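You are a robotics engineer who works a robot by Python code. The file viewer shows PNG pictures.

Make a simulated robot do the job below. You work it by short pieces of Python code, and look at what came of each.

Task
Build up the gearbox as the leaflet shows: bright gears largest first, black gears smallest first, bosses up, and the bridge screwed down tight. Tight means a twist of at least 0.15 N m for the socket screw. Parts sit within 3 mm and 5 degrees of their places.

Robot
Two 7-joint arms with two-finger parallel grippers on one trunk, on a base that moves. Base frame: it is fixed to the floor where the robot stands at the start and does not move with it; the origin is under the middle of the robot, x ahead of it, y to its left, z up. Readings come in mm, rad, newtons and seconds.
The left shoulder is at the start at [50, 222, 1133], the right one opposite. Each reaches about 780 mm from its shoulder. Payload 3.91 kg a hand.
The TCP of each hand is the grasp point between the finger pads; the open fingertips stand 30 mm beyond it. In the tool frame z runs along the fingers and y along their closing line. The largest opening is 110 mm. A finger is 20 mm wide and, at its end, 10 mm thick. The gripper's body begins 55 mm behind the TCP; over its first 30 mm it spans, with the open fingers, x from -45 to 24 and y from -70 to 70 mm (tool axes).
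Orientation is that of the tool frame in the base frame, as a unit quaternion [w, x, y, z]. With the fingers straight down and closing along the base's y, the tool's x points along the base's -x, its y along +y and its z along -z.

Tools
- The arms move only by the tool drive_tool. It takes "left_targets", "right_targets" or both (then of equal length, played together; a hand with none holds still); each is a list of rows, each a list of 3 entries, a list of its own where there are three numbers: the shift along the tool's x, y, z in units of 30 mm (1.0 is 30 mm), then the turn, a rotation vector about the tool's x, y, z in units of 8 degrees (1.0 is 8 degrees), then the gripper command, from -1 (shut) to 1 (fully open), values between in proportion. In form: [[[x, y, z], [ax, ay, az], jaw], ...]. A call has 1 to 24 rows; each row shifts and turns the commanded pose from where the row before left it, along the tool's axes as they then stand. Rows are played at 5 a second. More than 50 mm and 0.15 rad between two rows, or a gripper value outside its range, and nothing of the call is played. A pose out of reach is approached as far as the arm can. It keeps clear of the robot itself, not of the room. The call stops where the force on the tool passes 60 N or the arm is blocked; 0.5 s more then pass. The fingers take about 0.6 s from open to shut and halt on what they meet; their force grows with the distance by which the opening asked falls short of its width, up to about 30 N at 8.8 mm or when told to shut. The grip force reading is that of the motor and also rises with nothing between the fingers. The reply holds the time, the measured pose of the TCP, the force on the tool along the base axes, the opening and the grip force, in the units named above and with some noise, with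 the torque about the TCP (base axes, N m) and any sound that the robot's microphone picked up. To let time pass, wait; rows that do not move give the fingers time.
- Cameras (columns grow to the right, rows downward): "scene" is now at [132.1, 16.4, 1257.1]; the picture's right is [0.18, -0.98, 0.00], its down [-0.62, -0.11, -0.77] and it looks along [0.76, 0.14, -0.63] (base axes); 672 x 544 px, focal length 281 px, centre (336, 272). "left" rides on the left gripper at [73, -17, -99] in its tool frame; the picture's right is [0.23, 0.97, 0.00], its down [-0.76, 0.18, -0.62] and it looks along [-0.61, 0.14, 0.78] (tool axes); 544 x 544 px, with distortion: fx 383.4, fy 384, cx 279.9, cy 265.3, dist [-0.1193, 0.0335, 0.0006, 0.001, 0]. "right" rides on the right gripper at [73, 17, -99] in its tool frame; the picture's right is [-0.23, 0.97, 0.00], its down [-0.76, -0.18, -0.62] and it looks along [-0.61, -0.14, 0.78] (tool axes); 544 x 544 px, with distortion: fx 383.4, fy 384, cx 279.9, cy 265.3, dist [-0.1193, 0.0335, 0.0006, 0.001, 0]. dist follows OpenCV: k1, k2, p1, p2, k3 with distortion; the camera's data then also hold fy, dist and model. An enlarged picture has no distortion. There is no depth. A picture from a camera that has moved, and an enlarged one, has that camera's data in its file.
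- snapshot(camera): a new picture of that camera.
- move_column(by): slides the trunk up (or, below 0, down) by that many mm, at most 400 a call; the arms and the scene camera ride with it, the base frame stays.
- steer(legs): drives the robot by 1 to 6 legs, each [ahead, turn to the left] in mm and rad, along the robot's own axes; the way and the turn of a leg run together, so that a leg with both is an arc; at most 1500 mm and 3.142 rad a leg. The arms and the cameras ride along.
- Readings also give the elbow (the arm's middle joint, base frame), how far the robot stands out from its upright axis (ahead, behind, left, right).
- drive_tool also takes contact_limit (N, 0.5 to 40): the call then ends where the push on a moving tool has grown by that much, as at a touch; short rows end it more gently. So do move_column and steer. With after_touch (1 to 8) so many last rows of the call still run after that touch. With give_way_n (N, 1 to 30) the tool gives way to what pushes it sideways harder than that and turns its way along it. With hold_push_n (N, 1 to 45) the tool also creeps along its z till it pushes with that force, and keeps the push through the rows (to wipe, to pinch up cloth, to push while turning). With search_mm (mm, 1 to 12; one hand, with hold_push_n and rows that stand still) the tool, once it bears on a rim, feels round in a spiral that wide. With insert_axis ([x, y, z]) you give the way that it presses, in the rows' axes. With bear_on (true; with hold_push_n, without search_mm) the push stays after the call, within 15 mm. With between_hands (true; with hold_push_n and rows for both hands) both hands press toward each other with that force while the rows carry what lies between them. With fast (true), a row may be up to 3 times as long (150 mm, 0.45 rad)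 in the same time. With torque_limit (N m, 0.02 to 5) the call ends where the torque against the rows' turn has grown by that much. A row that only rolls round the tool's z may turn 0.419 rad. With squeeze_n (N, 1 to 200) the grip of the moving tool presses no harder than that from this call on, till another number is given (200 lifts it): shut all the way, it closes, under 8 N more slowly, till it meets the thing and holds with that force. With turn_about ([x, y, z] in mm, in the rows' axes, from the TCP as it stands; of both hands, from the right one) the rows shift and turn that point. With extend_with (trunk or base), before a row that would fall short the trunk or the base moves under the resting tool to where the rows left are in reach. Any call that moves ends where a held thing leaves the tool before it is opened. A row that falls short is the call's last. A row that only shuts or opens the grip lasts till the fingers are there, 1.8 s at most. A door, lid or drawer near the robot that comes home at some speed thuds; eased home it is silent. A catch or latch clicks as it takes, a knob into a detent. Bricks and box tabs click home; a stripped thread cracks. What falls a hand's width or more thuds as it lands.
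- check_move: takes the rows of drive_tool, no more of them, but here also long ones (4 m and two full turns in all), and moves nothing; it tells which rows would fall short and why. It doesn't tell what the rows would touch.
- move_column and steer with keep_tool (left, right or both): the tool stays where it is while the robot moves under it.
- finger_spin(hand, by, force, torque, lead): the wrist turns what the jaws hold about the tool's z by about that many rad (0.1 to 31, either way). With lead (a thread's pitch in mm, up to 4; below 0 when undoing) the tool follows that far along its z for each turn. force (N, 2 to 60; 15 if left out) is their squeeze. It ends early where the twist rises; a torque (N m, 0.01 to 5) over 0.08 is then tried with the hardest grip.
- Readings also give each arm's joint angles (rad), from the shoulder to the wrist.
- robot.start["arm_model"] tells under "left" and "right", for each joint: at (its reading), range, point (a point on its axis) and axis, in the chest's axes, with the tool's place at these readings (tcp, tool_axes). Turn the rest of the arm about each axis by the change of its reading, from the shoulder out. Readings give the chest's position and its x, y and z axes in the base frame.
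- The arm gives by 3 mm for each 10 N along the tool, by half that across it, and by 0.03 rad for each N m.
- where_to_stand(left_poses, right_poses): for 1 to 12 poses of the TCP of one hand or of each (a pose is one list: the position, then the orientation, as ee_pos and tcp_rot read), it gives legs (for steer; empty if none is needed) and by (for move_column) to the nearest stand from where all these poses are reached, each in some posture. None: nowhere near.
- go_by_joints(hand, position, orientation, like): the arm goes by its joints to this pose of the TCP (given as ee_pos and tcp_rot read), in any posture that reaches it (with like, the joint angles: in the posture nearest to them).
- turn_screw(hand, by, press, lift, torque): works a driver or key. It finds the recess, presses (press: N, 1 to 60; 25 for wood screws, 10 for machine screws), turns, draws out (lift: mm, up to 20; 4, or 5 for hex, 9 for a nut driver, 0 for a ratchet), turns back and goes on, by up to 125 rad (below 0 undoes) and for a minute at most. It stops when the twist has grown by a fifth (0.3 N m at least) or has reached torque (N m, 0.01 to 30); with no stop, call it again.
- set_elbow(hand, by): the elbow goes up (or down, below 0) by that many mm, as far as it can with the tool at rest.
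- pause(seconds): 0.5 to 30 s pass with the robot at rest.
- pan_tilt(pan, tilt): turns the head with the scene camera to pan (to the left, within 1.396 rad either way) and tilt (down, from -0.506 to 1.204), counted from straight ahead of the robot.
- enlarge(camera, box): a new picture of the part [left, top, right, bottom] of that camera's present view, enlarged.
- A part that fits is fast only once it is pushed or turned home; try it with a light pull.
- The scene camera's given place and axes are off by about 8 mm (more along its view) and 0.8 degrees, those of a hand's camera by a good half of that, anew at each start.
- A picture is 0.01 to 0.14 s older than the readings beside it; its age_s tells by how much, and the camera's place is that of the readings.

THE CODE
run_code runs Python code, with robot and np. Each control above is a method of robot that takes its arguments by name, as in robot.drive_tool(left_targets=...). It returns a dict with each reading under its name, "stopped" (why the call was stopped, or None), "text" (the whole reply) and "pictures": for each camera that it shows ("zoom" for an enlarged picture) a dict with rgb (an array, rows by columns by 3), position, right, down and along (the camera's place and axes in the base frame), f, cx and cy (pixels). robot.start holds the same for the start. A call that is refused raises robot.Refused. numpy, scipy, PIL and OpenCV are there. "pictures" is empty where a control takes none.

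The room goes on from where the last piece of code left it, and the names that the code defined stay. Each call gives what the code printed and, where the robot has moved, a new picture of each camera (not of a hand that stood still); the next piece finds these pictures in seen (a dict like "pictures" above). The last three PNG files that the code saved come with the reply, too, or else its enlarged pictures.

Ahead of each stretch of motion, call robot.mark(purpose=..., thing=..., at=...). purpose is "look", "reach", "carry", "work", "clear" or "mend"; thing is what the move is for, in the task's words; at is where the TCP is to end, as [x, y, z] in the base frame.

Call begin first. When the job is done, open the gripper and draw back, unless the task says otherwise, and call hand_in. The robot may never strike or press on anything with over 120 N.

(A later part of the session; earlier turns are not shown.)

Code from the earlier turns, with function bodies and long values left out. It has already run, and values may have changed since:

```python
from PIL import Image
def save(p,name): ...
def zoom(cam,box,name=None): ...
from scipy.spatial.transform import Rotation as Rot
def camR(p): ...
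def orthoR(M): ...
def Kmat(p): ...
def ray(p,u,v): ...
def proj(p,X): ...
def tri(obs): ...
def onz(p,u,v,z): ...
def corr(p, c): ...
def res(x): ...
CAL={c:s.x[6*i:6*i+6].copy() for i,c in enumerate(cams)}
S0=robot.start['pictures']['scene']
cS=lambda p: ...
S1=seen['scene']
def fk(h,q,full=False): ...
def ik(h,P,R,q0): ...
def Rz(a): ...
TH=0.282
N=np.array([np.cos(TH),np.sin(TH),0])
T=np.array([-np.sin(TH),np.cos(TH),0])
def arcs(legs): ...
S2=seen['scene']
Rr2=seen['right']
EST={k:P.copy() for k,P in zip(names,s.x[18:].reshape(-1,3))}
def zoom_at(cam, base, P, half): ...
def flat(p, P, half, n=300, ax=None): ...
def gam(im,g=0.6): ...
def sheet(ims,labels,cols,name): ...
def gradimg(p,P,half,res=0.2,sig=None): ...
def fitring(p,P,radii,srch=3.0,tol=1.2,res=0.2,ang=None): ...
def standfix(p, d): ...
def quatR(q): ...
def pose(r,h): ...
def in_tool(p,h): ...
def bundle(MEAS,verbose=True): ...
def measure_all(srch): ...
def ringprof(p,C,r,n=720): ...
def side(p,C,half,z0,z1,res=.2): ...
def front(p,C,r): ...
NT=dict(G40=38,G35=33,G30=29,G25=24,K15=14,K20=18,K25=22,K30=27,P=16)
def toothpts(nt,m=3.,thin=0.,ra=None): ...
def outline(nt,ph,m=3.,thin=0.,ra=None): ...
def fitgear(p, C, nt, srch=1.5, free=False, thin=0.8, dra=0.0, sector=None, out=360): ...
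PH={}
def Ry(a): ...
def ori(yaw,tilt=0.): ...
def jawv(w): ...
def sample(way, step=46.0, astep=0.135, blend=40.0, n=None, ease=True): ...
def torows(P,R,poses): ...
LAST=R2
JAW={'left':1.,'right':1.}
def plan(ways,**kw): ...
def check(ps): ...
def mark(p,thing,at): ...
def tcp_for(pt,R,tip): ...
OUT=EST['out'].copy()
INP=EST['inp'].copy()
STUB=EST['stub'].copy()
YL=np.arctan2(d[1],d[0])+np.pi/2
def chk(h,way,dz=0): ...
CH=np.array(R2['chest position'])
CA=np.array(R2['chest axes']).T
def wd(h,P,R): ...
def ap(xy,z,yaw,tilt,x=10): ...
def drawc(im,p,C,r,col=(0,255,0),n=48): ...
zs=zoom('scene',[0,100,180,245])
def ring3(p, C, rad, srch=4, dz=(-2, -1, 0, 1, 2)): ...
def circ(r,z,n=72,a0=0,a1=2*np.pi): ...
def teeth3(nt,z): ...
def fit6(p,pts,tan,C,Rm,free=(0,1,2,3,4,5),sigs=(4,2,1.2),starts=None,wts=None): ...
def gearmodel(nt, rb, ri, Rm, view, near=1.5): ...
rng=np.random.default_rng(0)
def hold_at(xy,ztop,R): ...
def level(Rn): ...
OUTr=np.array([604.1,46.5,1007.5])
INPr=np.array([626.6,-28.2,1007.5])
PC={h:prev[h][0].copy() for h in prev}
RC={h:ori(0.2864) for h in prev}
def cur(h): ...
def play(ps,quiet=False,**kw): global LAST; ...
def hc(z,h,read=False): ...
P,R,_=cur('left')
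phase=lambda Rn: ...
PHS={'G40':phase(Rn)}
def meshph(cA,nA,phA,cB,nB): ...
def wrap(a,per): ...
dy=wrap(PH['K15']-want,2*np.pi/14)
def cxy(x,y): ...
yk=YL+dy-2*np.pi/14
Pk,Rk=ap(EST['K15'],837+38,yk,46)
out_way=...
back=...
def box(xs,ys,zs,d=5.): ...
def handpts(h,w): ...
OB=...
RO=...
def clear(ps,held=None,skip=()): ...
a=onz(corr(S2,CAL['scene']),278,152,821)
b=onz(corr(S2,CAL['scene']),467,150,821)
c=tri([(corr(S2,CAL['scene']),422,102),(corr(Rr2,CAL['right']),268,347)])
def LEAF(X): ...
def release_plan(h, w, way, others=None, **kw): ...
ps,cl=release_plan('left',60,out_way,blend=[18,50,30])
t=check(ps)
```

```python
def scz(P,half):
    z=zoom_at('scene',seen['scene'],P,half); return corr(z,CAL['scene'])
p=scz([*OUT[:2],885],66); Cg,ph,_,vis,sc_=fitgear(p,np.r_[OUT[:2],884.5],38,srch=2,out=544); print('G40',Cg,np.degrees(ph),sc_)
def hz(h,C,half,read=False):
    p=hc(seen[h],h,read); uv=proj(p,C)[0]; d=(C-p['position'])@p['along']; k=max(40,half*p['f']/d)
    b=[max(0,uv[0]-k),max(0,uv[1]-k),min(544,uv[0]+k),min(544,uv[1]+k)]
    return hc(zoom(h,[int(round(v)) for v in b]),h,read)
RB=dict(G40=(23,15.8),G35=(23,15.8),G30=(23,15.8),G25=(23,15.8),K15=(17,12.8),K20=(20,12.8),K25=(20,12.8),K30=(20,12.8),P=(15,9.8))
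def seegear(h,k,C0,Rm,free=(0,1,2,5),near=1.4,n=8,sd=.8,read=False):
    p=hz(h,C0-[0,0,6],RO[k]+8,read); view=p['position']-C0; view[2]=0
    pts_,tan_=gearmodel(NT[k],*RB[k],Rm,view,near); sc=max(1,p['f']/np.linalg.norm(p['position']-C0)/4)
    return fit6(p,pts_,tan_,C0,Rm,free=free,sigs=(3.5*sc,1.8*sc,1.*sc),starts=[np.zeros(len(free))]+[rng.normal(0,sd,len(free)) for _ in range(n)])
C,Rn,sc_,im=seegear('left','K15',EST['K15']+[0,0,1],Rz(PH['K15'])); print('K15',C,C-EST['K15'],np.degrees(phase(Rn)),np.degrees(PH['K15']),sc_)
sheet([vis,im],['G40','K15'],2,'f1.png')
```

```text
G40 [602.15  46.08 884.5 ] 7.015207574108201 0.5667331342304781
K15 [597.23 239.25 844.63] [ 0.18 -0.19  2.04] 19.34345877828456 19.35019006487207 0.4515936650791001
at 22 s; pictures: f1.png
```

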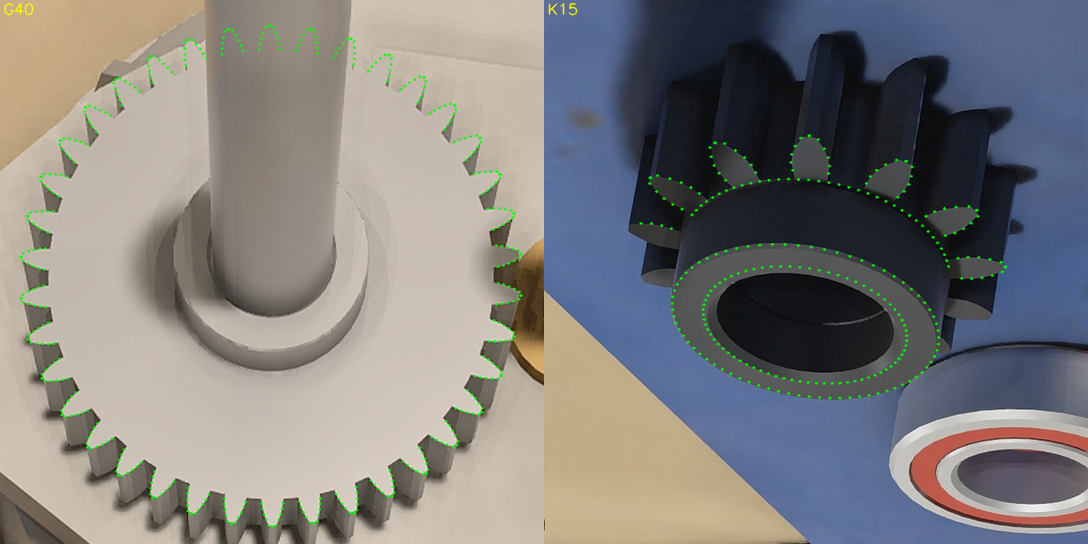

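```python
PHS['G40']=np.radians(6.97)
want=meshph(OUT,38,PHS['G40'],INP,14); dy=wrap(PH['K15']-want,2*np.pi/14); yk=YL+dy-2*np.pi/14
Pg,Rg=ap(C,C[2]-6.8,yk,46)
ps=plan({'left':[(Pg,Rg,jawv(48))]},step=16); print(clear(ps,skip=['K15'])); ps['left']+=[(Pg,Rg,-1.)]
mark('reach','smallest black gear',Pg); r=play(ps)
HELD=dict(c=Rg.T@(C-Pg),R=Rg.T@Rn); OB.pop('K15')
def heldpts(k,hgt=20):
    a=np.vstack([circ(RO[k],-hgt,24)[0],circ(RO[k],-7.6 if k in NT else 0,24)[0]]); return a@HELD['R'].T+HELD['c']
if 31<r['left_gripper_width']<35:
    way=[(*hold_at(C,905,Rg),-1),(*hold_at(cxy(418,130),1040,ori(YL-.35,46)),-1),(*hold_at(cxy(385,10),1050,ori(YL,46)),-1),(*hold_at(INPr+8*T,1046,ori(YL,46)),-1),(*hold_at(INPr,1036,ori(YL,46)),-1)]
    ps=plan({'left':way},blend=[40,60,50,8]); cl=clear(ps,{'left':heldpts('K15')}); t=check(ps); print(cl,t)
    if 'every row' in t and cl['left'][0][1]>4:
        mark('carry','smallest black gear',way[-1][0]); r=play(ps); print(r['left_joint angles'])
```

```text
{'left': [(('finger', 'G35'), 8.8), (('cam', 'Us'), 16.1), (('finger', 'Bs'), 16.7), (('finger', 'SL'), 36.8), (('body', 'G35'), 43.2)]}
left 5 rows t 23.6 pos [584.9 244.5 865.7] err [ 1.41  0.22 -0.16] rot [ 0.14  0.08 -0.2 ] F [-0.4, -0.3, -0.4] M [0.01, 0.02, 0.01] w 32.8 30.0 elbow [274.3, 484.4, 1116.5]
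{'left': [(('held', 'inp'), 14.7), (('finger', 'G35'), 14.8), (('held', 'Bs'), 16.3), (('held', 'out'), 19.9), (('held', 'G35'), 20.8)]} every row is in reach
left 12 rows t 26.4 pos [ 612.4  -33.3 1056.1] err [-0.19 -0.88 -1.13] rot [-0.04  0.07  0.07] F [0.4, 0.6, -1.2] M [0.01, 0.0, -0.01] w 32.8 29.8 elbow [513.0, 209.3, 1257.5]
[1.998, -0.129, -1.625, 1.963, -1.916, 1.71, -1.059]
at 26 s; pictures: scene, left
```

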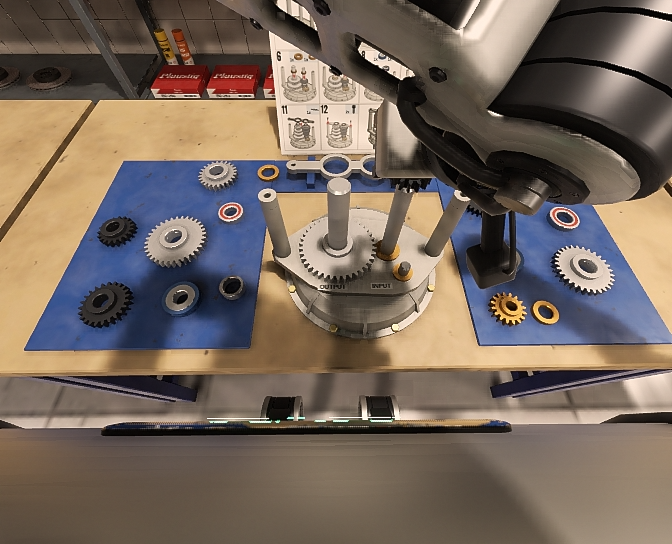

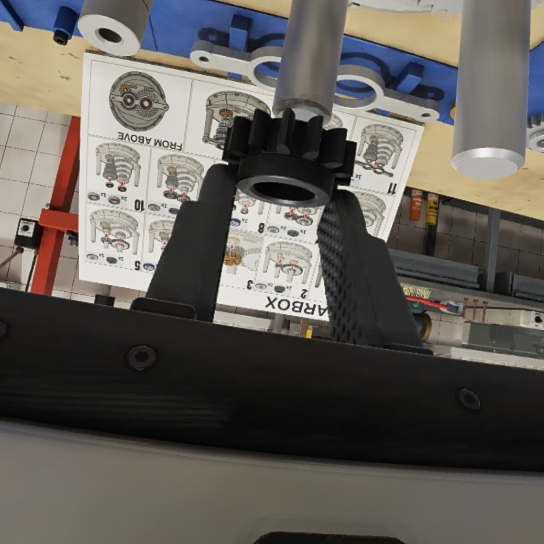

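```python
def seeshaft(h,C0,rs,full=True,read=False):
    p=hz(h,C0-[0,0,4],rs+9,read); a=np.arctan2(*(p['position']-C0)[[1,0]])
    L=[circ(rs-2.5,0) if full else circ(rs-2.5,0,20,a-1,a+1),circ(rs,-2.5,36,a-1.5,a+1.5)]
    d=np.linalg.norm((p['position']-C0)[:2]); b=np.arccos(rs/d)
    for sg in (-1,1):
        zz=np.linspace(-14,-4,12); L.append((np.c_[rs*np.cos(a+sg*b)+0*zz,rs*np.sin(a+sg*b)+0*zz,zz],np.tile([0,0,1.],(12,1))))
    C,_,s1,im=fit6(p,np.vstack([l[0] for l in L]),np.vstack([l[1] for l in L]),C0,np.eye(3),free=(0,1,2),sigs=(8,4,2),starts=[rng.normal(0,1,3) for _ in range(6)]); return C,im
P,R,_=cur('left'); C0=P+R@HELD['c']
C,Rn,sc_,im=seegear('left','K15',C0,R@HELD['R'],free=range(6),sd=.5); print('K15',C0,C,'axis',np.degrees(Rn[:,2]),'phase err',np.degrees(wrap(phase(Rn)-want,2*np.pi/14)))
Co,im1=seeshaft('left',OUTr,14); Ci,im2=seeshaft('left',INPr,11,False); print(Co,Co-OUT,Ci,Ci-INP)
sheet([im,im1,im2],['K15','out','inp'],3,'f1.png')
```

```text
K15 [ 626.6  -28.2 1036. ] [ 627.73  -27.53 1035.06] axis [-0.84  0.22 57.29] phase err 0.35416906312673324
[ 603.55   48.38 1007.07] [0.36 2.22 1.11] [ 625.77  -26.82 1007.34] [0.05 1.76 1.35]
at 26 s; pictures: f1.png
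```

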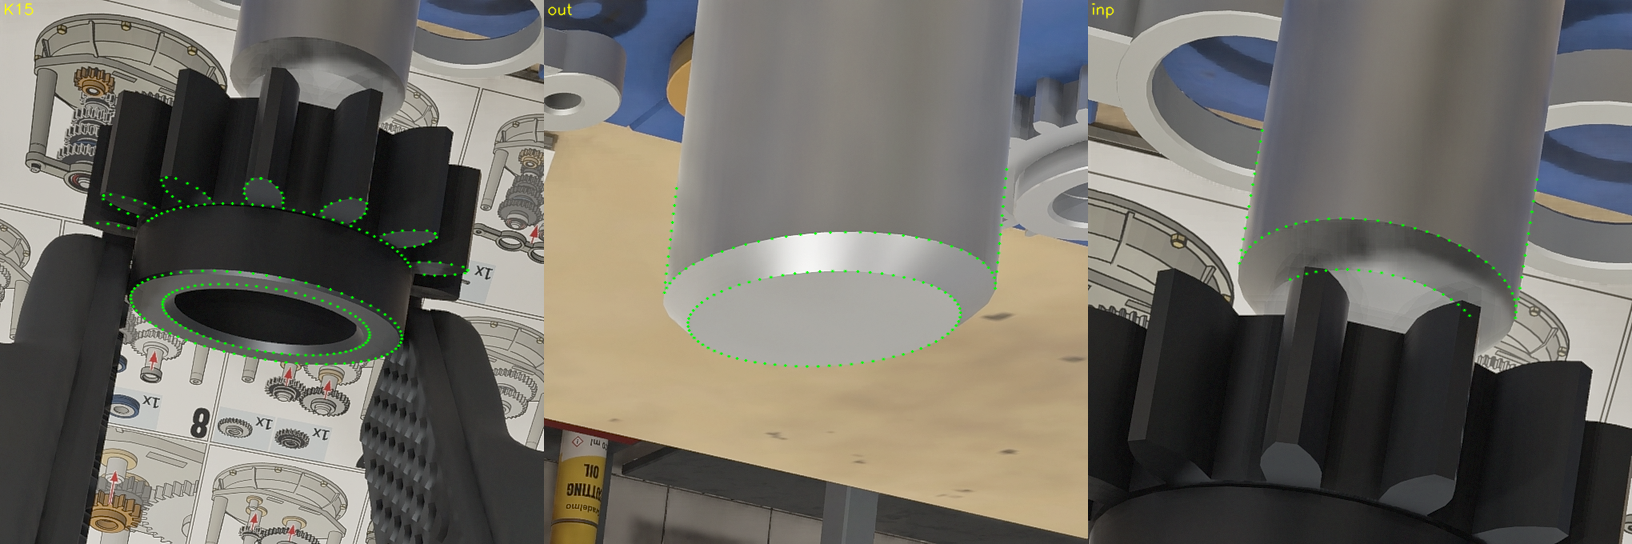

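```python
HELD=dict(c=R.T@(C-P),R=R.T@Rn)
half=Rot.from_rotvec(.6*Rot.from_matrix(level(Rn)).as_rotvec()).as_matrix()
Rl=Rz(-wrap(phase(Rn)-want,2*np.pi/14))@half@R
tg=Ci[:2]+[.2,0]
mark('carry','smallest black gear',hold_at(tg,893.5,Rl)[0])
r=play({'left':[(*hold_at(tg,z_,Rl),-1) for z_ in (1031,1023,1015,1007)]},contact_limit=10)
F=np.array(r['left_contact_force'])
if not r['stopped'] and np.hypot(*F[:2])<5:
    r=play(plan({'left':[(*hold_at(tg,910,Rl),-1)]},step=22))
    F=np.array(r['left_contact_force'])
    if not r['stopped'] and np.linalg.norm(F)<7:
        r=play({'left':[(*hold_at(tg,z_,Rl),-1) for z_ in (906,902,898,894,891)]},contact_limit=6)
        P,R=pose(r,'left'); print('boss top',P+R@HELD['c'])
```

```text
left 4 rows t 27.9 pos [ 612.3  -32.5 1029.5] err [ 1.3  -0.83  0.2 ] rot [0.19 0.13 0.24] F [1.4, -0.7, -0.9] M [-0.03, -0.06, 0.0] w 32.7 30.1 elbow [515.7, 203.6, 1240.8]
left 6 rows t 29.5 pos [611.9 -31.7 932. ] err [ 0.9  -0.03 -0.3 ] rot [-0.08  0.09  0.  ] F [1.6, -1.9, -0.4] M [-0.11, -0.06, -0.04] w 32.7 30.1 elbow [529.2, 183.0, 1191.3]
left 5 rows t 31.3 pos [611.7 -31.1 914.5] err [0.7  0.57 1.2 ] rot [-0.2  -0.08  0.07] F [1.3, -2.6, 0.0] M [-0.04, -0.04, -0.03] w 32.7 29.6 elbow [535.7, 177.4, 1185.3]
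STOPPED stopped in row 5 (left hand): the force on the tool changed by as much as was asked; the commanded pose now lies on the row's line, as far along as the tool got
["stopped in row 5 (left hand): the force on the tool changed by as much as was asked; the commanded pose now lies on the row's line, as far along as the tool got"]
boss top [626.69 -26.31 892.2 ]
at 31 s; pictures: scene, left
```

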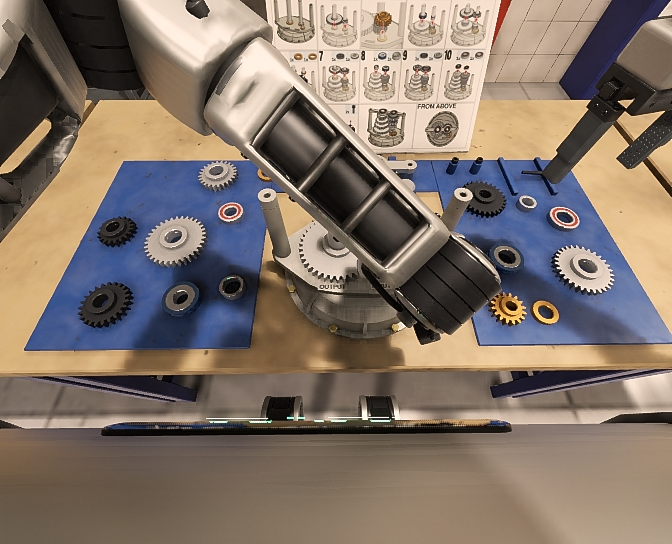

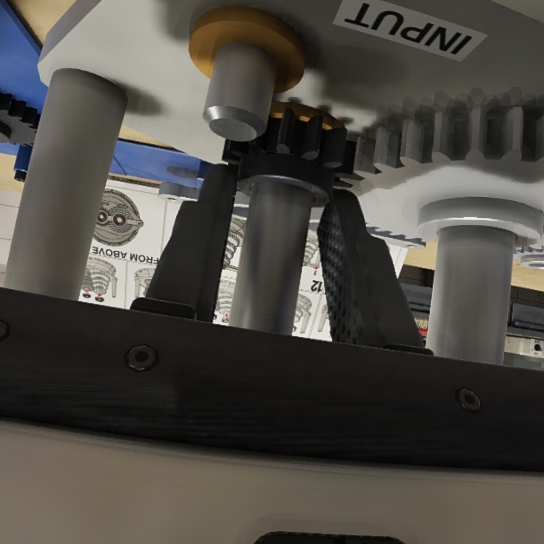

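```python
PC['left']=np.r_[hold_at(tg,893,Rl)[0][:2],LAST['left_ee_pos'][2]]; RC['left']=Rl
P,R,_=cur('left'); C0=P+R@HELD['c']
C,Rn,sc_,im=seegear('left','K15',C0,R@HELD['R'],free=(0,1,2,5),sd=.4); PHS['K15']=phase(Rn); print('K15',C0,C,'phase err',np.degrees(wrap(phase(Rn)-want,2*np.pi/14)))
p=hz('left',STUB+[0,0,-2],16); a=np.arctan2(*(p['position']-STUB)[[1,0]]); L=[circ(6,0),circ(8,-2,36,a-1.5,a+1.5)]
Cs,_,s1,im1=fit6(p,np.vstack([l[0] for l in L]),np.vstack([l[1] for l in L]),STUB+[0,1.5,1],np.eye(3),free=(0,1,2),sigs=(8,4,2),starts=[rng.normal(0,1,3) for _ in range(8)]); print('stub',Cs,Cs-STUB,np.linalg.norm((Cs-C)[:2]))
sheet([im,im1],['K15','stub'],2,'f1.png')
OB['K15']=(*INP[:2],24,885.7)
mark('clear','smallest black gear',P+[0,0,100])
r=play({'left':[(P,R,jawv(48))]})
def column(by,keep=None):
    global LAST
    z0={h:LAST[h+'_ee_pos'][2] for h in PC}
    r=robot.move_column(by=by,**({'keep_tool':keep} if keep else {})); LAST=r
    for h in PC:
        if keep not in (h,'both'): PC[h]=PC[h]+[0,0,by]
        P,R=pose(r,h); print(h,P,P-PC[h],np.degrees(Rot.from_matrix(R@RC[h].T).as_rotvec()),r[h+'_contact_force'])
    print(r['stopped'],r['chest position'],r['trunk travel left (down, up)'],r['time_s']); return r
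r=column(100,'right')
```

```text
K15 [625.97 -26.82 892.2 ] [626.14 -27.17 892.16] phase err -0.947808413029491
stub [592.47 -57.89 891.54] [0.37 1.21 0.51] 45.57453599896587
left 1 rows t 31.8 pos [612.7 -30.3 915.2] err [1.7  1.37 0.7 ] rot [0.3  0.04 0.02] F [-0.9, -0.8, -0.1] M [0.01, -0.02, 0.03] w 47.8 0.0 elbow [535.7, 177.4, 1185.3]
left [ 611.7  -29.  1016.1] [0.7  2.67 1.6 ] [0.3  0.04 0.02] [-1.2, -0.3, -0.5]
right [ 693.3 -223.1 1050.1] [-0.04  0.79  0.1 ] [ 0.14 -0.08 -0.07] [0.4, 0.0, -0.5]
None [255.0, -40.4, 1232.7] [-476.0, 6.0] 33.8
at 34 s; pictures: scene, left, f1.png
```

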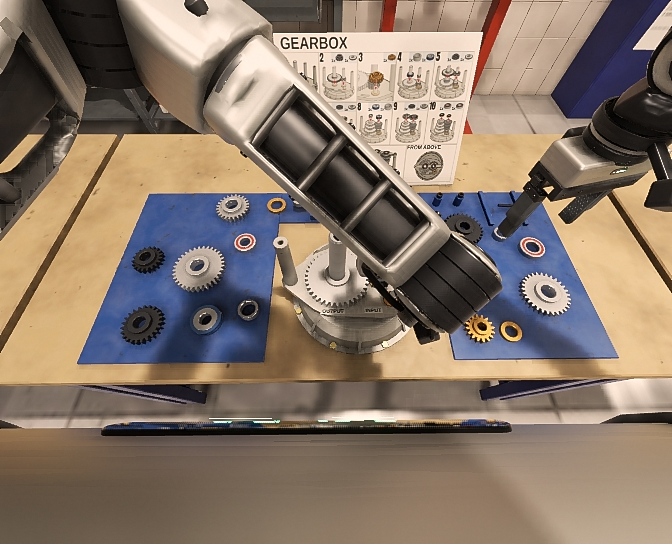

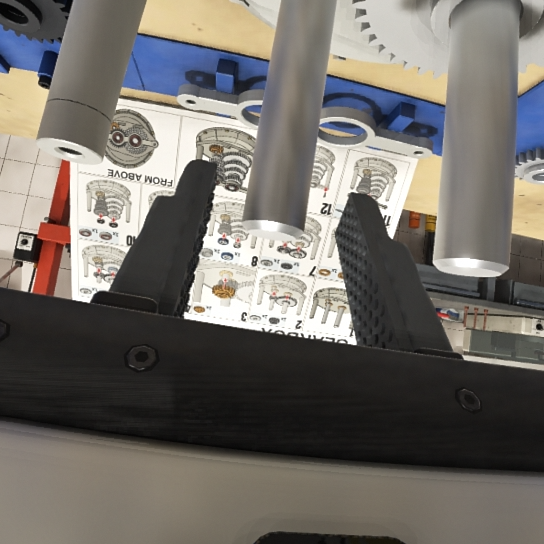

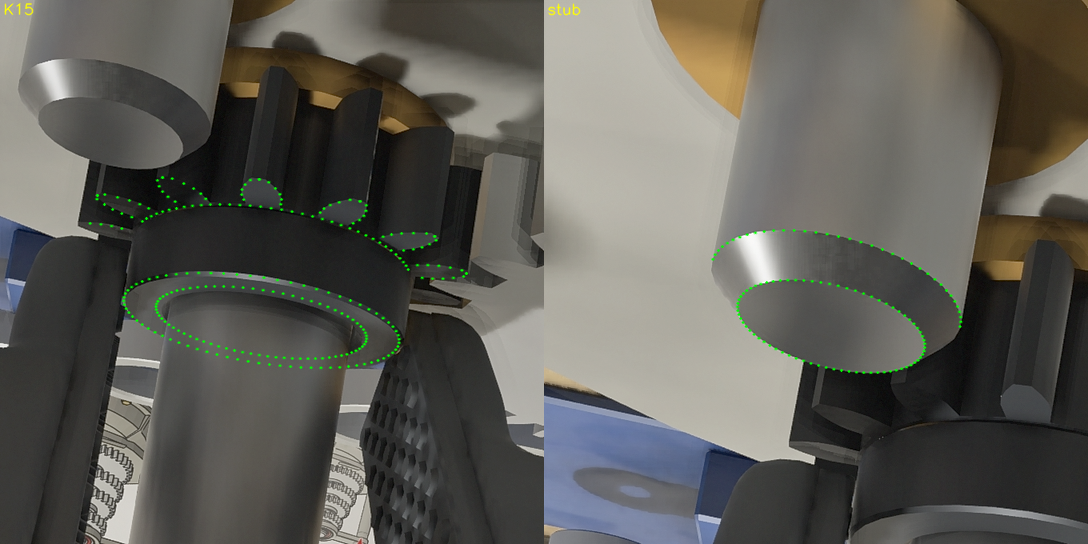

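```python
Co,im1=seeshaft('left',OUTr,14); Ci,im2=seeshaft('left',INPr,11); print(Co-OUT,Ci-INP)
off=(Co-OUT+Ci-INP)/2-[.5,.5,1.2]; print('left frame offset',off)
PC['left']=PC['left']-off*[1,1,1]
CH=np.array([255.6,-40.5,1233.])
want=meshph(INP,14,PHS['K15']+np.radians(.5),STUB,16); dy=wrap(PH['P']-want,2*np.pi/16); yp=YL+dy+2*np.pi/16*1; print(np.degrees(dy),yp-TH)
P,R,_=cur('left')
Pl,Rl=ap(EST['G35'],886,TH,0,0)
Pp,Rp_=ap(EST['P'],837+40,yp,18,4)
ways={'left':[(P+[0,0,34],R,jawv(48)),(*ap(cxy(395,110),1030,YL,15,4),jawv(56)),(Pl+[0,0,50],Rl,jawv(64)),(Pl,Rl,jawv(64))],
      'right':[(*ap([640,-232],925,(yp+TH+.25)/2,6,4),jawv(60)),(Pp,Rp_,jawv(48))]}
ps=plan(ways,blend=[14,60,40]); cl=clear(ps); t=check(ps); print(cl,t,len(ps['left']))
back=[ap(EST['P'],837.5,yp,18,4),ap(EST['P'],880,yp,18,4),ap([612,-170],915,TH+.2,18,4),ap([607,-110],915,YL,18,4),ap(STUB,915,YL,18,4),ap(STUB,888,YL,18,4)]
print(chk('right',[w[:2] for w in ways['right']]+back))
```

```text
[ 0.26 -0.47  1.8 ] [1.43 0.19 1.93]
left frame offset [ 0.34 -0.64  0.66]
-2.2729739221131835 0.36389394981161144
{'left': [(('finger', 'inp'), 5.3), (('finger', 'out'), 12.4), (('finger', 'postR'), 28.0), (('finger', 'postL'), 32.8), (('finger', 'G35'), 42.4)], 'right': [(('finger', 'P'), 31.5), (('finger', 'Wr'), 44.2), (('finger', 'UL'), 59.6), (('finger', 'postR'), 61.8), (('body', 'postR'), 63.8)]} every row is in reach 12
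right hand would fall short: row 6, 7, 8 (row 6: the arm would meet the other arm; short by 15.0 mm and 0.052 rad; the last pose is in reach with the trunk moved by -250.0 mm; with extend_with the robot looks for a place from which the rows are in reach)
at 34 s; pictures: scene, 165_zoom.png, 166_zoom.png
```

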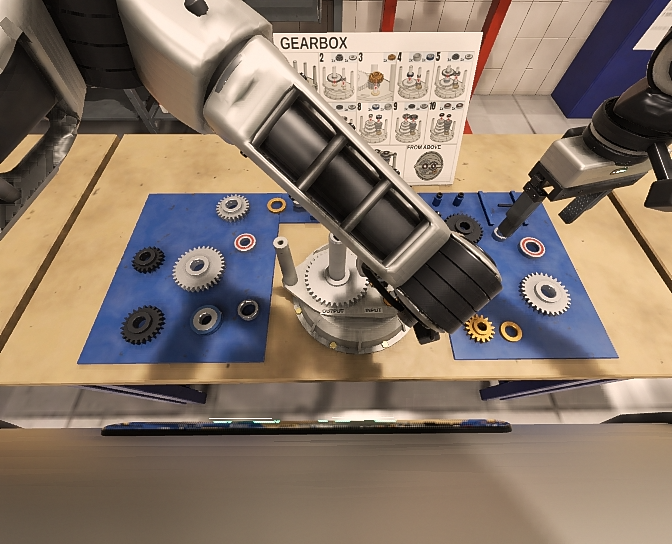

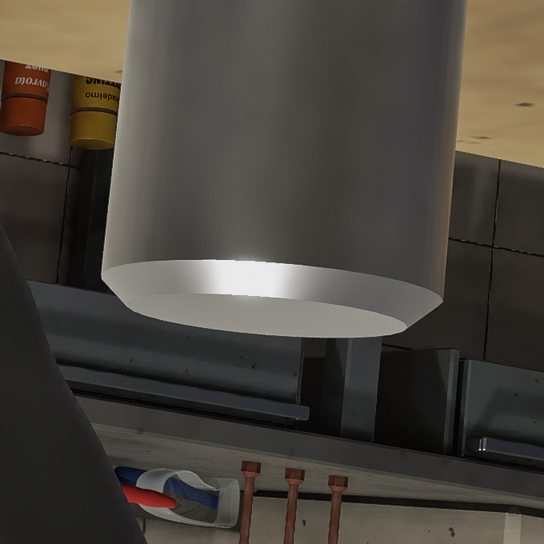

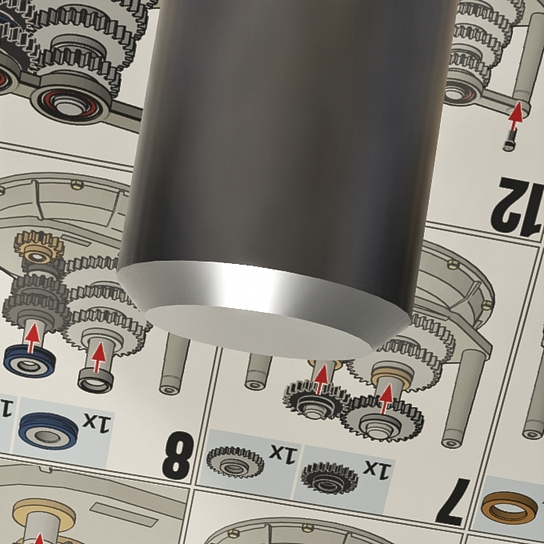

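```python
mark('reach','brass pinion',Pp); r=play(ps); print(r['left_joint angles'],r['right_joint angles'],r['chest position'])
p=scz([*INP[:2],885],40); Ck,ph,_,vis,sc_=fitgear(p,np.r_[INP[:2],884.5],14,srch=2,sector=(np.pi+TH,1.7),out=544); print('K15',Ck,np.degrees(ph),np.degrees(PHS['K15']%(2*np.pi/14)),sc_)
C,Rn,sc_,im=seegear('right','P',EST['P']+[0,0,1.5],Rz(PH['P']),near=2.2); print('P',C,C-EST['P'],np.degrees(phase(Rn)),np.degrees(PH['P']),sc_)
sheet([vis,im],['K15','P'],2,'f1.png')
```

```text
left 12 rows t 36.8 pos [567.1 333.5 917.6] err [-0.96  1.49  1.6 ] rot [ 0.07  0.36 -0.06] F [0.8, -0.4, -0.1] M [0.01, 0.04, -0.01] w 63.7 0.1 elbow [347.5, 465.4, 1235.1]
right 12 rows t 36.8 pos [ 592.8 -234.5  905.7] err [-0.43  0.39 -1.07] rot [ 0.25 -0.24 -0.02] F [-0.6, -0.3, 0.7] M [0.03, -0.03, -0.04] w 48.2 0.1 elbow [472.0, -517.0, 1220.1]
[1.635, 0.972, -2.096, 1.864, -1.679, 1.115, -2.239] [1.147, 1.538, -1.894, 2.456, 0.681, -0.908, 0.841] [256.1, -40.6, 1236.2]
K15 [624.75 -28.44 884.5 ] 4.794495770543347 3.887799121710692 0.5820433531151263
P [ 597.31 -230.95  844.43] [-0.29  0.65  1.83] 16.71028187887707 16.815468955709992 0.4233408544734018
at 37 s; pictures: scene, right, left, f1.png
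```

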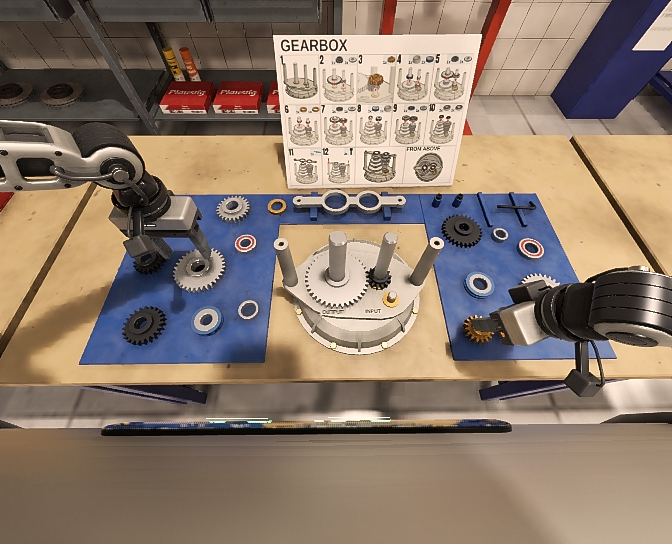

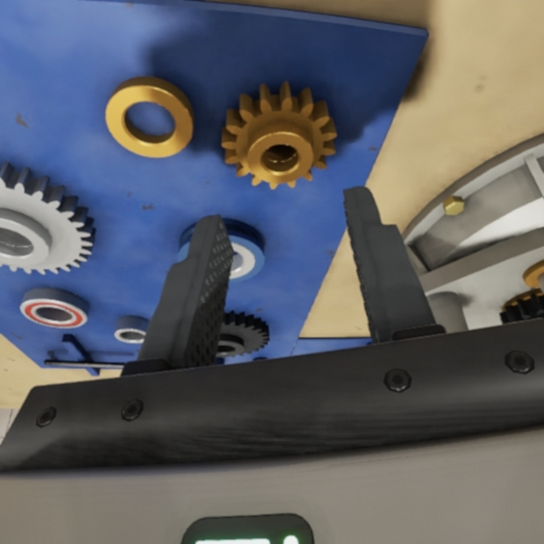

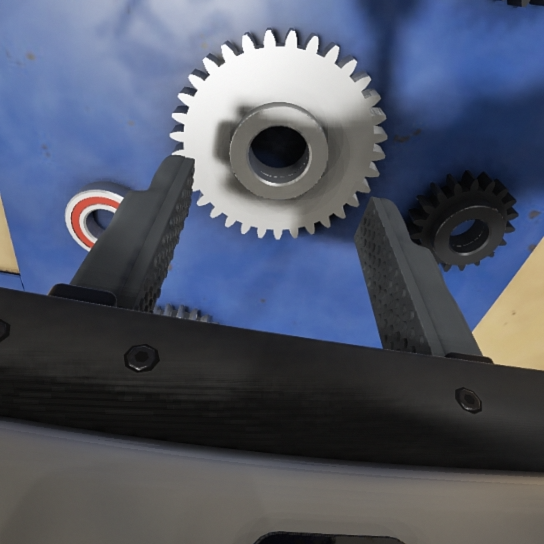

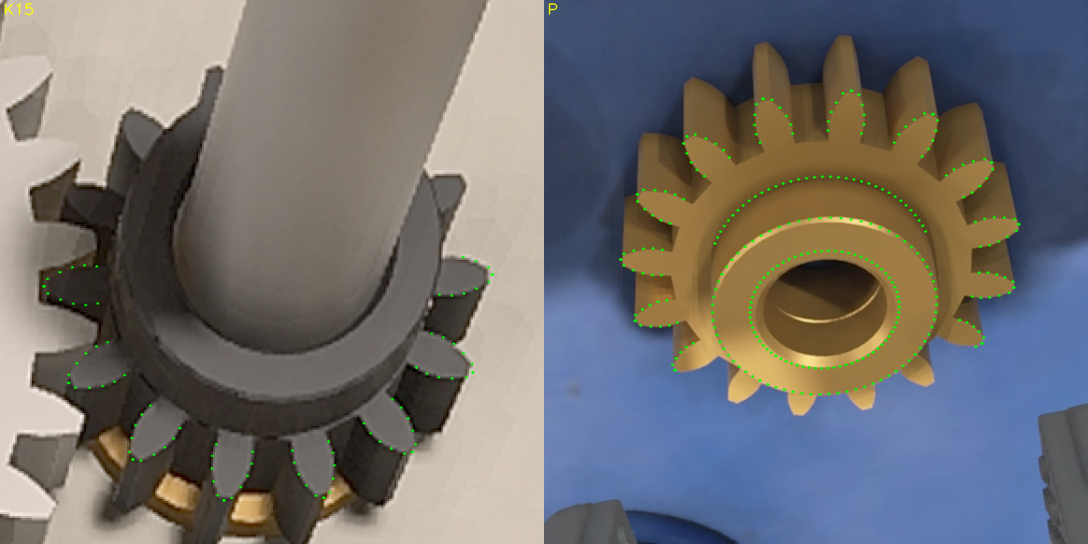

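```python
PHS['K15']=np.radians(4.79)
want=meshph(INP,14,PHS['K15'],STUB,16); dy=wrap(phase(Rn)-want,2*np.pi/16); yp=YL+dy+2*np.pi/16
Pg,Rg=ap(C,C[2]-7.6+.8+1.85,yp,18,4)
HELD=dict(c=Rg.T@(C-Pg),R=Rg.T@Rn); OB.pop('P',None)
STUBr=STUB+[0,.6,1]; Rs=ori(YL,18)
psg=plan({'right':[(Pg,Rg,jawv(44))]},step=16); print(clear(psg))
way=[(*hold_at(C,900,Rg),-1),(*hold_at(STUBr-5*N-100*T,925,ori(YL+.12,18)),-1),(*hold_at(STUBr-9*N-45*T,925,Rs),-1),(*hold_at(STUBr,920,Rs),-1)]
sv=(PC['right'],RC['right'],JAW['right']); PC['right'],RC['right'],JAW['right']=Pg,Rg,jawv(30)
ps=plan({'right':[(a,b,jawv(30)) for a,b,_ in way+[(*hold_at(STUBr,893,Rs),0)]]},blend=[30,30,20,0],step=35); print(clear(ps,{'right':heldpts('P')},skip=['stub','K15']))
PC['right'],RC['right'],JAW['right']=sv
print(chk('right',[(Pg,Rg)]+[w[:2] for w in way]+[hold_at(STUBr,893,Rs)]))
```

```text
{'right': [(('finger', 'Wr'), 11.6), (('finger', 'UL'), 41.5), (('finger', 'G30'), 78.8), (('finger', 'housing'), 80.1), (('body', 'Wr'), 82.4)]}
{'right': [(('held', 'housing'), 2.0), (('held', 'inp'), 7.0), (('body', 'inp'), 9.5), (('held', 'postR'), 11.2), (('body', 'postR'), 11.5)]}
every row is in reach
at 37 s; pictures: scene
```

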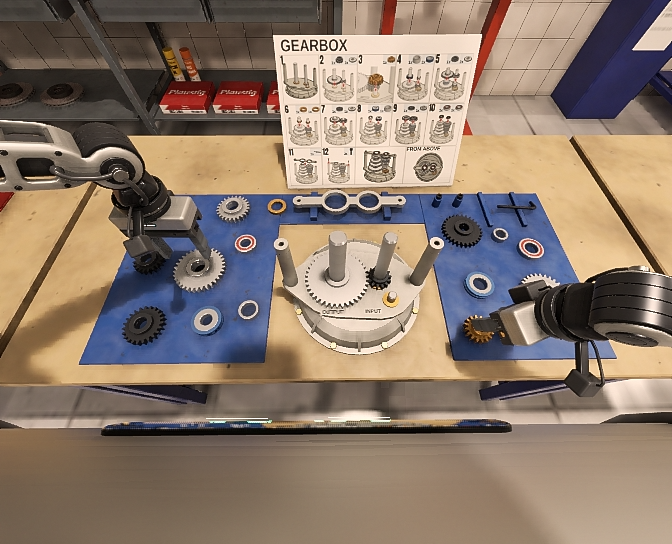

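```python
psg['right']+=[(Pg,Rg,-1.)]
mark('reach','brass pinion',Pg); r=play(psg)
if 27<r['right_gripper_width']<31:
    ps=plan({'right':way},blend=[30,30,20],step=35); t=check(ps); print(t)
    if 'every row' in t:
        mark('carry','brass pinion',way[-1][0]); r=play(ps); print(r['right_joint angles'])
        P,R,_=cur('right'); C0=P+R@HELD['c']
        C,Rn,sc_,im=seegear('right','P',C0,R@HELD['R'],free=range(6),sd=.5,near=1.6); print('P',C0,C,'axis',np.degrees(Rn[:,2]),'phase err',np.degrees(wrap(phase(Rn)-want,2*np.pi/16)))
        p=hz('right',STUBr+[0,0,-5],40); im1=gam(p['rgb'],.7).copy(); drawc(im1,p,STUBr,6); drawc(im1,p,STUBr-[0,0,2],8); drawc(im1,p,STUBr-[0,0,19],17,(255,0,0))
        sheet([im,im1],['P','stub'],2,'f1.png')
```

```text
right 5 rows t 38.9 pos [ 593.4 -233.9  869.2] err [ 0.44  0.36 -0.04] rot [ 0.25 -0.24 -0.27] F [0.5, -0.5, 2.6] M [0.05, 0.02, -0.01] w 28.9 29.7 elbow [491.4, -506.2, 1203.4]
every row is in reach
right 9 rows t 41.1 pos [585.9 -59.  943.8] err [-0.97  1.07 -1.02] rot [ 0.16  0.11 -0.21] F [0.2, -0.7, -0.1] M [0.05, 0.02, 0.05] w 28.9 29.8 elbow [636.8, -344.5, 1155.1]
[1.251, 0.698, -1.744, 2.379, 0.817, -1.539, 1.731]
P [592.1 -58.5 920. ] [593.8  -58.35 918.42] axis [ 0.64  0.49 57.29] phase err 0.3896453580104009
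at 41 s; pictures: scene, right, f1.png
```

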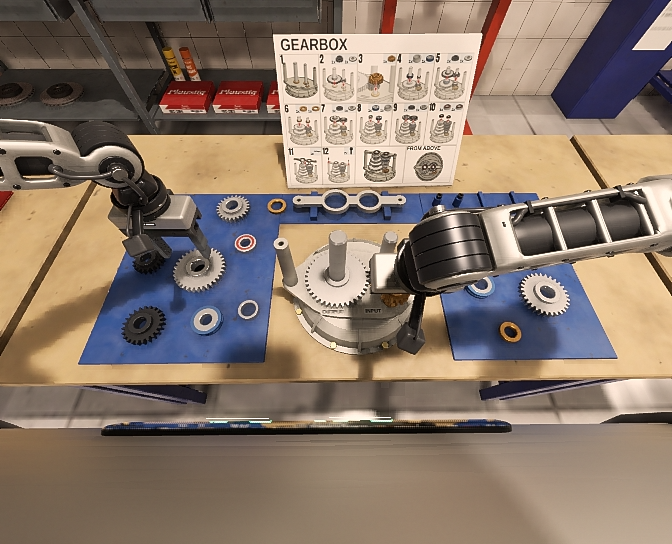

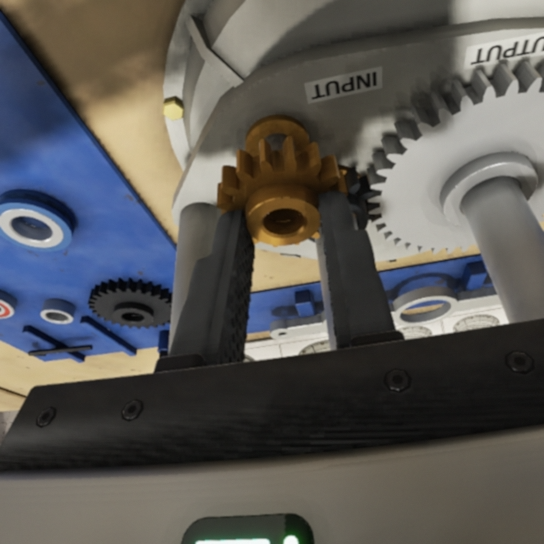

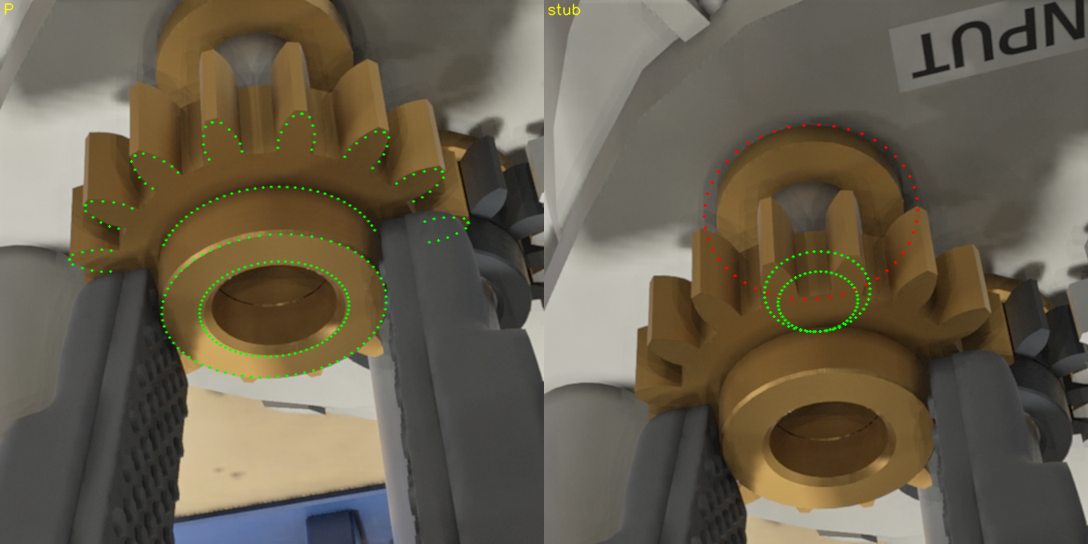

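```python
HELD['c']=R.T@((C+C0)/2-P); Rl=Rz(np.radians(-.3))@R
tg=STUBr[:2]
mark('carry','brass pinion',hold_at(tg,893,Rl)[0])
r=play({'right':[(*hold_at(tg,z_,Rl),-1) for z_ in (915,910,905,900,895,890)]},contact_limit=7)
P,R=pose(r,'right'); print('boss top',P+R@HELD['c'])
```

```text
right 6 rows t 43.1 pos [585.8 -59.6 918. ] err [-0.21  0.52  2.39] rot [ 0.09  0.   -0.17] F [-1.0, 0.1, 0.3] M [-0.01, -0.01, 0.01] w 28.9 29.6 elbow [631.3, -343.6, 1138.9]
STOPPED stopped in row 6 (right hand): the force on the tool changed by as much as was asked; the commanded pose now lies on the row's line, as far along as the tool got
["stopped in row 6 (right hand): the force on the tool changed by as much as was asked; the commanded pose now lies on the row's line, as far along as the tool got"]
boss top [591.89 -57.96 892.39]
at 43 s; pictures: scene, right
```

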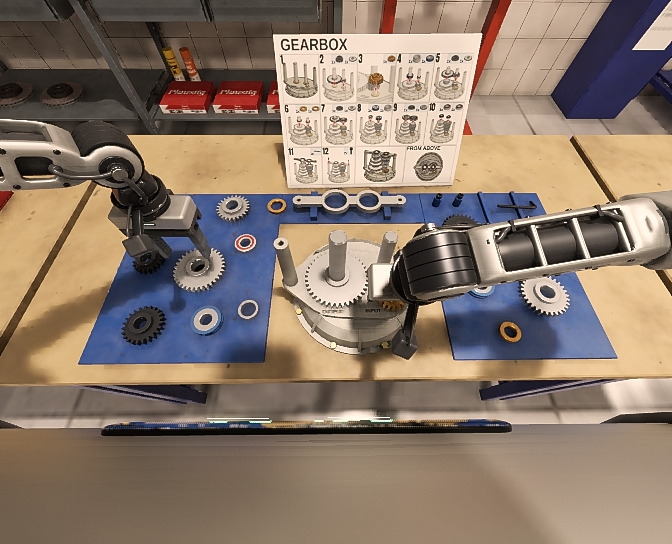

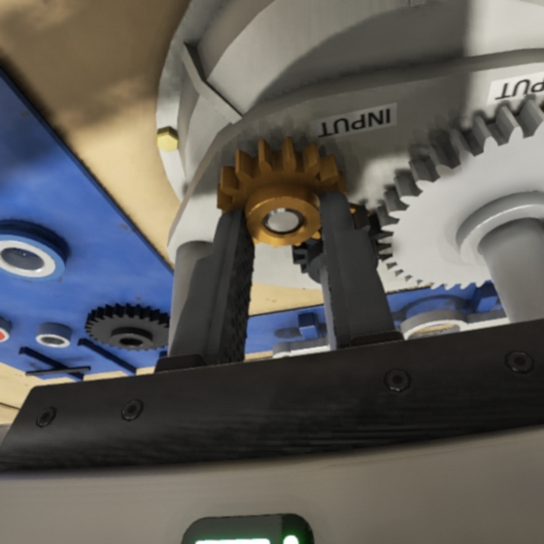

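```python
PC['right']=np.r_[hold_at(tg,893,Rl)[0][:2],LAST['right_ee_pos'][2]]; RC['right']=Rl
P0,R0=np.array([660.1,463.4,904.4]),ori(TH+.2,46); p=corr(zs,CAL['scene'])
def onplane(p,uv,P0,R0,ax,val):
    o,d=ray(p,*uv); o=R0.T@(o-P0); d=R0.T@d; return o+d*(val-o[ax])/d[ax]
for uv in [(300,62),(352,80),(232,72)]: print('bump',uv,onplane(p,uv,P0,R0,0,-45))
for uv in [(487,126),(522,244),(462,120),(445,112)]: print('rail',uv,onplane(p,uv,P0,R0,2,-55),onplane(p,uv,P0,R0,0,-24 if uv[1]<200 else 24))
im=gam(zs['rgb'],.6)[30:300,200:600]; Image.fromarray(im).resize((1200,810),Image.BICUBIC).save('f1.png')
```

```text
bump (300, 62) [-45.   -10.77 -85.47]
bump (352, 80) [-45.   -11.07 -56.19]
bump (232, 72) [-45.    15.71 -82.07]
rail (487, 126) [-23.15 -55.51 -55.  ] [-24.   -53.85 -51.25]
rail (522, 244) [ 23.61 -54.45 -55.  ] [ 24.   -55.72 -57.84]
rail (462, 120) [-26.41 -46.67 -55.  ] [-24.   -51.43 -65.38]
rail (445, 112) [-30.06 -41.2  -55.  ] [-24.   -53.07 -80.3 ]
at 43 s; pictures: f1.png
```

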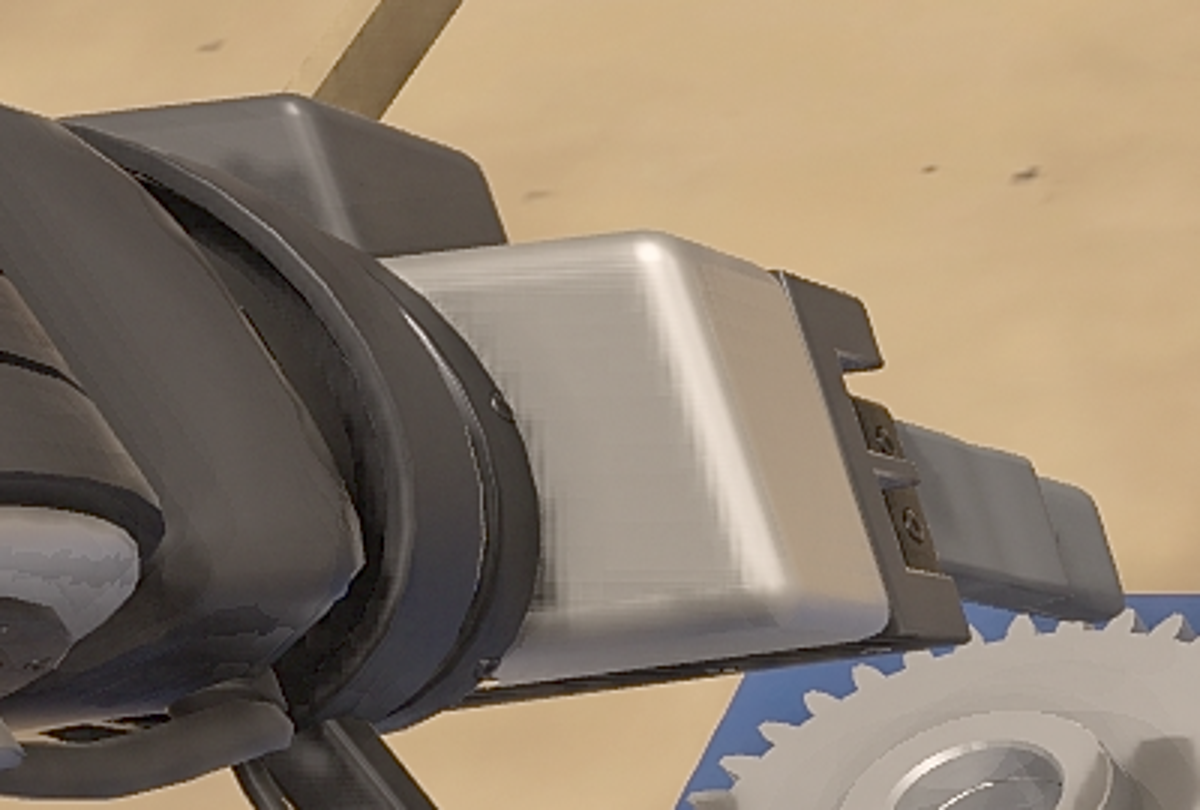

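```python
OB['P']=(*STUB[:2],27,885.7); OB['Pb']=(*STUB[:2],15,893)
def handpts(h,w):
    s_=-1 if h=='left' else 1; F=[]; e=max(58,w/2+15)
    for sg in (-1,1): F+=[box((-10,10),(sg*w/2,sg*(w/2+11)),(8,30),3),box((-11,11),(sg*w/2,sg*(w/2+19)),(-55,8))]
    return dict(finger=np.vstack(F),body=np.vstack([box((-24,24),(-e,e),(-100,-55)),box((-45,-24),(-20,20),(-100,-57)),box((-35,35),(-35,35),(-200,-100),10)]),cam=np.vstack([box((60,100),(s_*19-20,s_*19+20),(-128,-90)),box((25,70),(s_*15-10,s_*15+10),(-150,-120))]))
def simclear(h,start,way,held=None,skip=(),**kw):
    sv=(PC[h],RC[h],JAW[h]); PC[h],RC[h],JAW[h]=start
    try: ps=plan({h:way},**kw); return ps,clear(ps,held and {h:held[0]},skip)[h]
    finally: PC[h],RC[h],JAW[h]=sv
P,R,_=cur('right')
for yu in (.3,.5,.7):
    Pu,Ru=ap(EST['UL'],827+40,TH+yu,46)
    leave=[(P+[0,0,24]-4*N,R,jawv(42)),(P+[0,0,34]-8*N-60*T,R,jawv(46)),(*ap(cxy(335,-240),905,TH+yu*.6,27),jawv(66)),(Pu,Ru,jawv(74))]
    ps,cl=simclear('right',(P,R,jawv(42)),leave,blend=[10,20,40]); print(yu,len(ps['right']),[round(wd('right',a,b)) for a,b,_ in ps['right']],cl,check(ps)[:160])
    go=[ap(EST['UL'],827,TH+yu,46),ap(EST['UL'],880,TH+yu,46),ap(cxy(425,-240),1025,TH+yu*.4,46),ap(cxy(405,-110),1035,YL,46),ap(OUT,1025,YL,46),ap(OUT,896,YL,46)]
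    print('   ',[round(wd('right',a,b)) for a,b in go],chk('right',[w[:2] for w in leave]+go)[:200])
    print('   ',simclear('right',(Pu,Ru,jawv(74)),[(*go[0],jawv(68))],skip=['UL'])[1])
for ys in (-.3,-.1,.1,.3,.5):
    a,b=ap(EST['Ss'],867,TH+ys,44); print('Ss',ys,simclear('right',(a,b,jawv(48)),[(*ap(EST['Ss'],828,TH+ys,44),jawv(46))],skip=['Ss','UL'])[1])
```

```text
0.3 8 [255, 235, 224, 228, 242, 265, 287, 297] [(('finger', 'Pb'), 5.5), (('finger', 'P'), 5.5), (('body', 'inp'), 11.7), (('finger', 'postR'), 12.2), (('finger', 'stub'), 12.5)] every row is in reach
    [326, 288, 232, 235, 263, 314] every row is in reach
    [(('finger', 'G30'), 21.2), (('cam', 'Wr'), 28.5), (('body', 'G30'), 33.6), (('body', 'Wr'), 46.4), (('finger', 'Wr'), 60.3)]
0.5 9 [255, 235, 224, 227, 238, 255, 281, 306, 317] [(('finger', 'Pb'), 5.5), (('finger', 'P'), 5.5), (('body', 'inp'), 11.7), (('finger', 'stub'), 12.5), (('finger', 'K15'), 12.7)] every row is in reach
    [344, 309, 236, 235, 263, 314] every row is in reach
    [(('finger', 'G30'), 22.4), (('cam', 'Wr'), 29.4), (('body', 'G30'), 32.4), (('body', 'Wr'), 46.0), (('finger', 'Wr'), 55.2)]
0.7 10 [255, 235, 224, 225, 234, 250, 271, 301, 328, 340] [(('finger', 'Pb'), 5.5), (('finger', 'P'), 5.6), (('body', 'inp'), 11.7), (('finger', 'stub'), 12.5), (('finger', 'K15'), 12.8)] every row is in reach
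    [365, 332, 242, 235, 263, 314] every row is in reach
    [(('finger', 'G30'), 26.0), (('body', 'G30'), 32.4), (('cam', 'Wr'), 33.5), (('body', 'Wr'), 44.8), (('cam', 'G30'), 45.2)]
Ss -0.3 [(('finger', 'K30'), -0.5), (('finger', 'BL'), 7.2), (('body', 'K30'), 40.1), (('body', 'G30'), 40.3), (('cam', 'G30'), 43.1)]
Ss -0.1 [(('finger', 'K30'), 1.5), (('finger', 'BL'), 7.2), (('cam', 'G30'), 15.5), (('body', 'G30'), 44.4), (('body', 'BL'), 45.3)]
Ss 0.1 [(('finger', 'K30'), 2.0), (('finger', 'BL'), 7.8), (('cam', 'G30'), 8.2), (('body', 'BL'), 43.5), (('body', 'G30'), 50.3)]
Ss 0.3 [(('finger', 'K30'), 1.6), (('cam', 'G30'), 8.2), (('finger', 'BL'), 12.5), (('body', 'BL'), 43.5), (('body', 'G30'), 52.6)]
Ss 0.5 [(('finger', 'K30'), 3.8), (('cam', 'G30'), 8.2), (('finger', 'BL'), 18.1), (('body', 'BL'), 43.5), (('body', 'G30'), 50.5)]
at 43 s; pictures: scene
```

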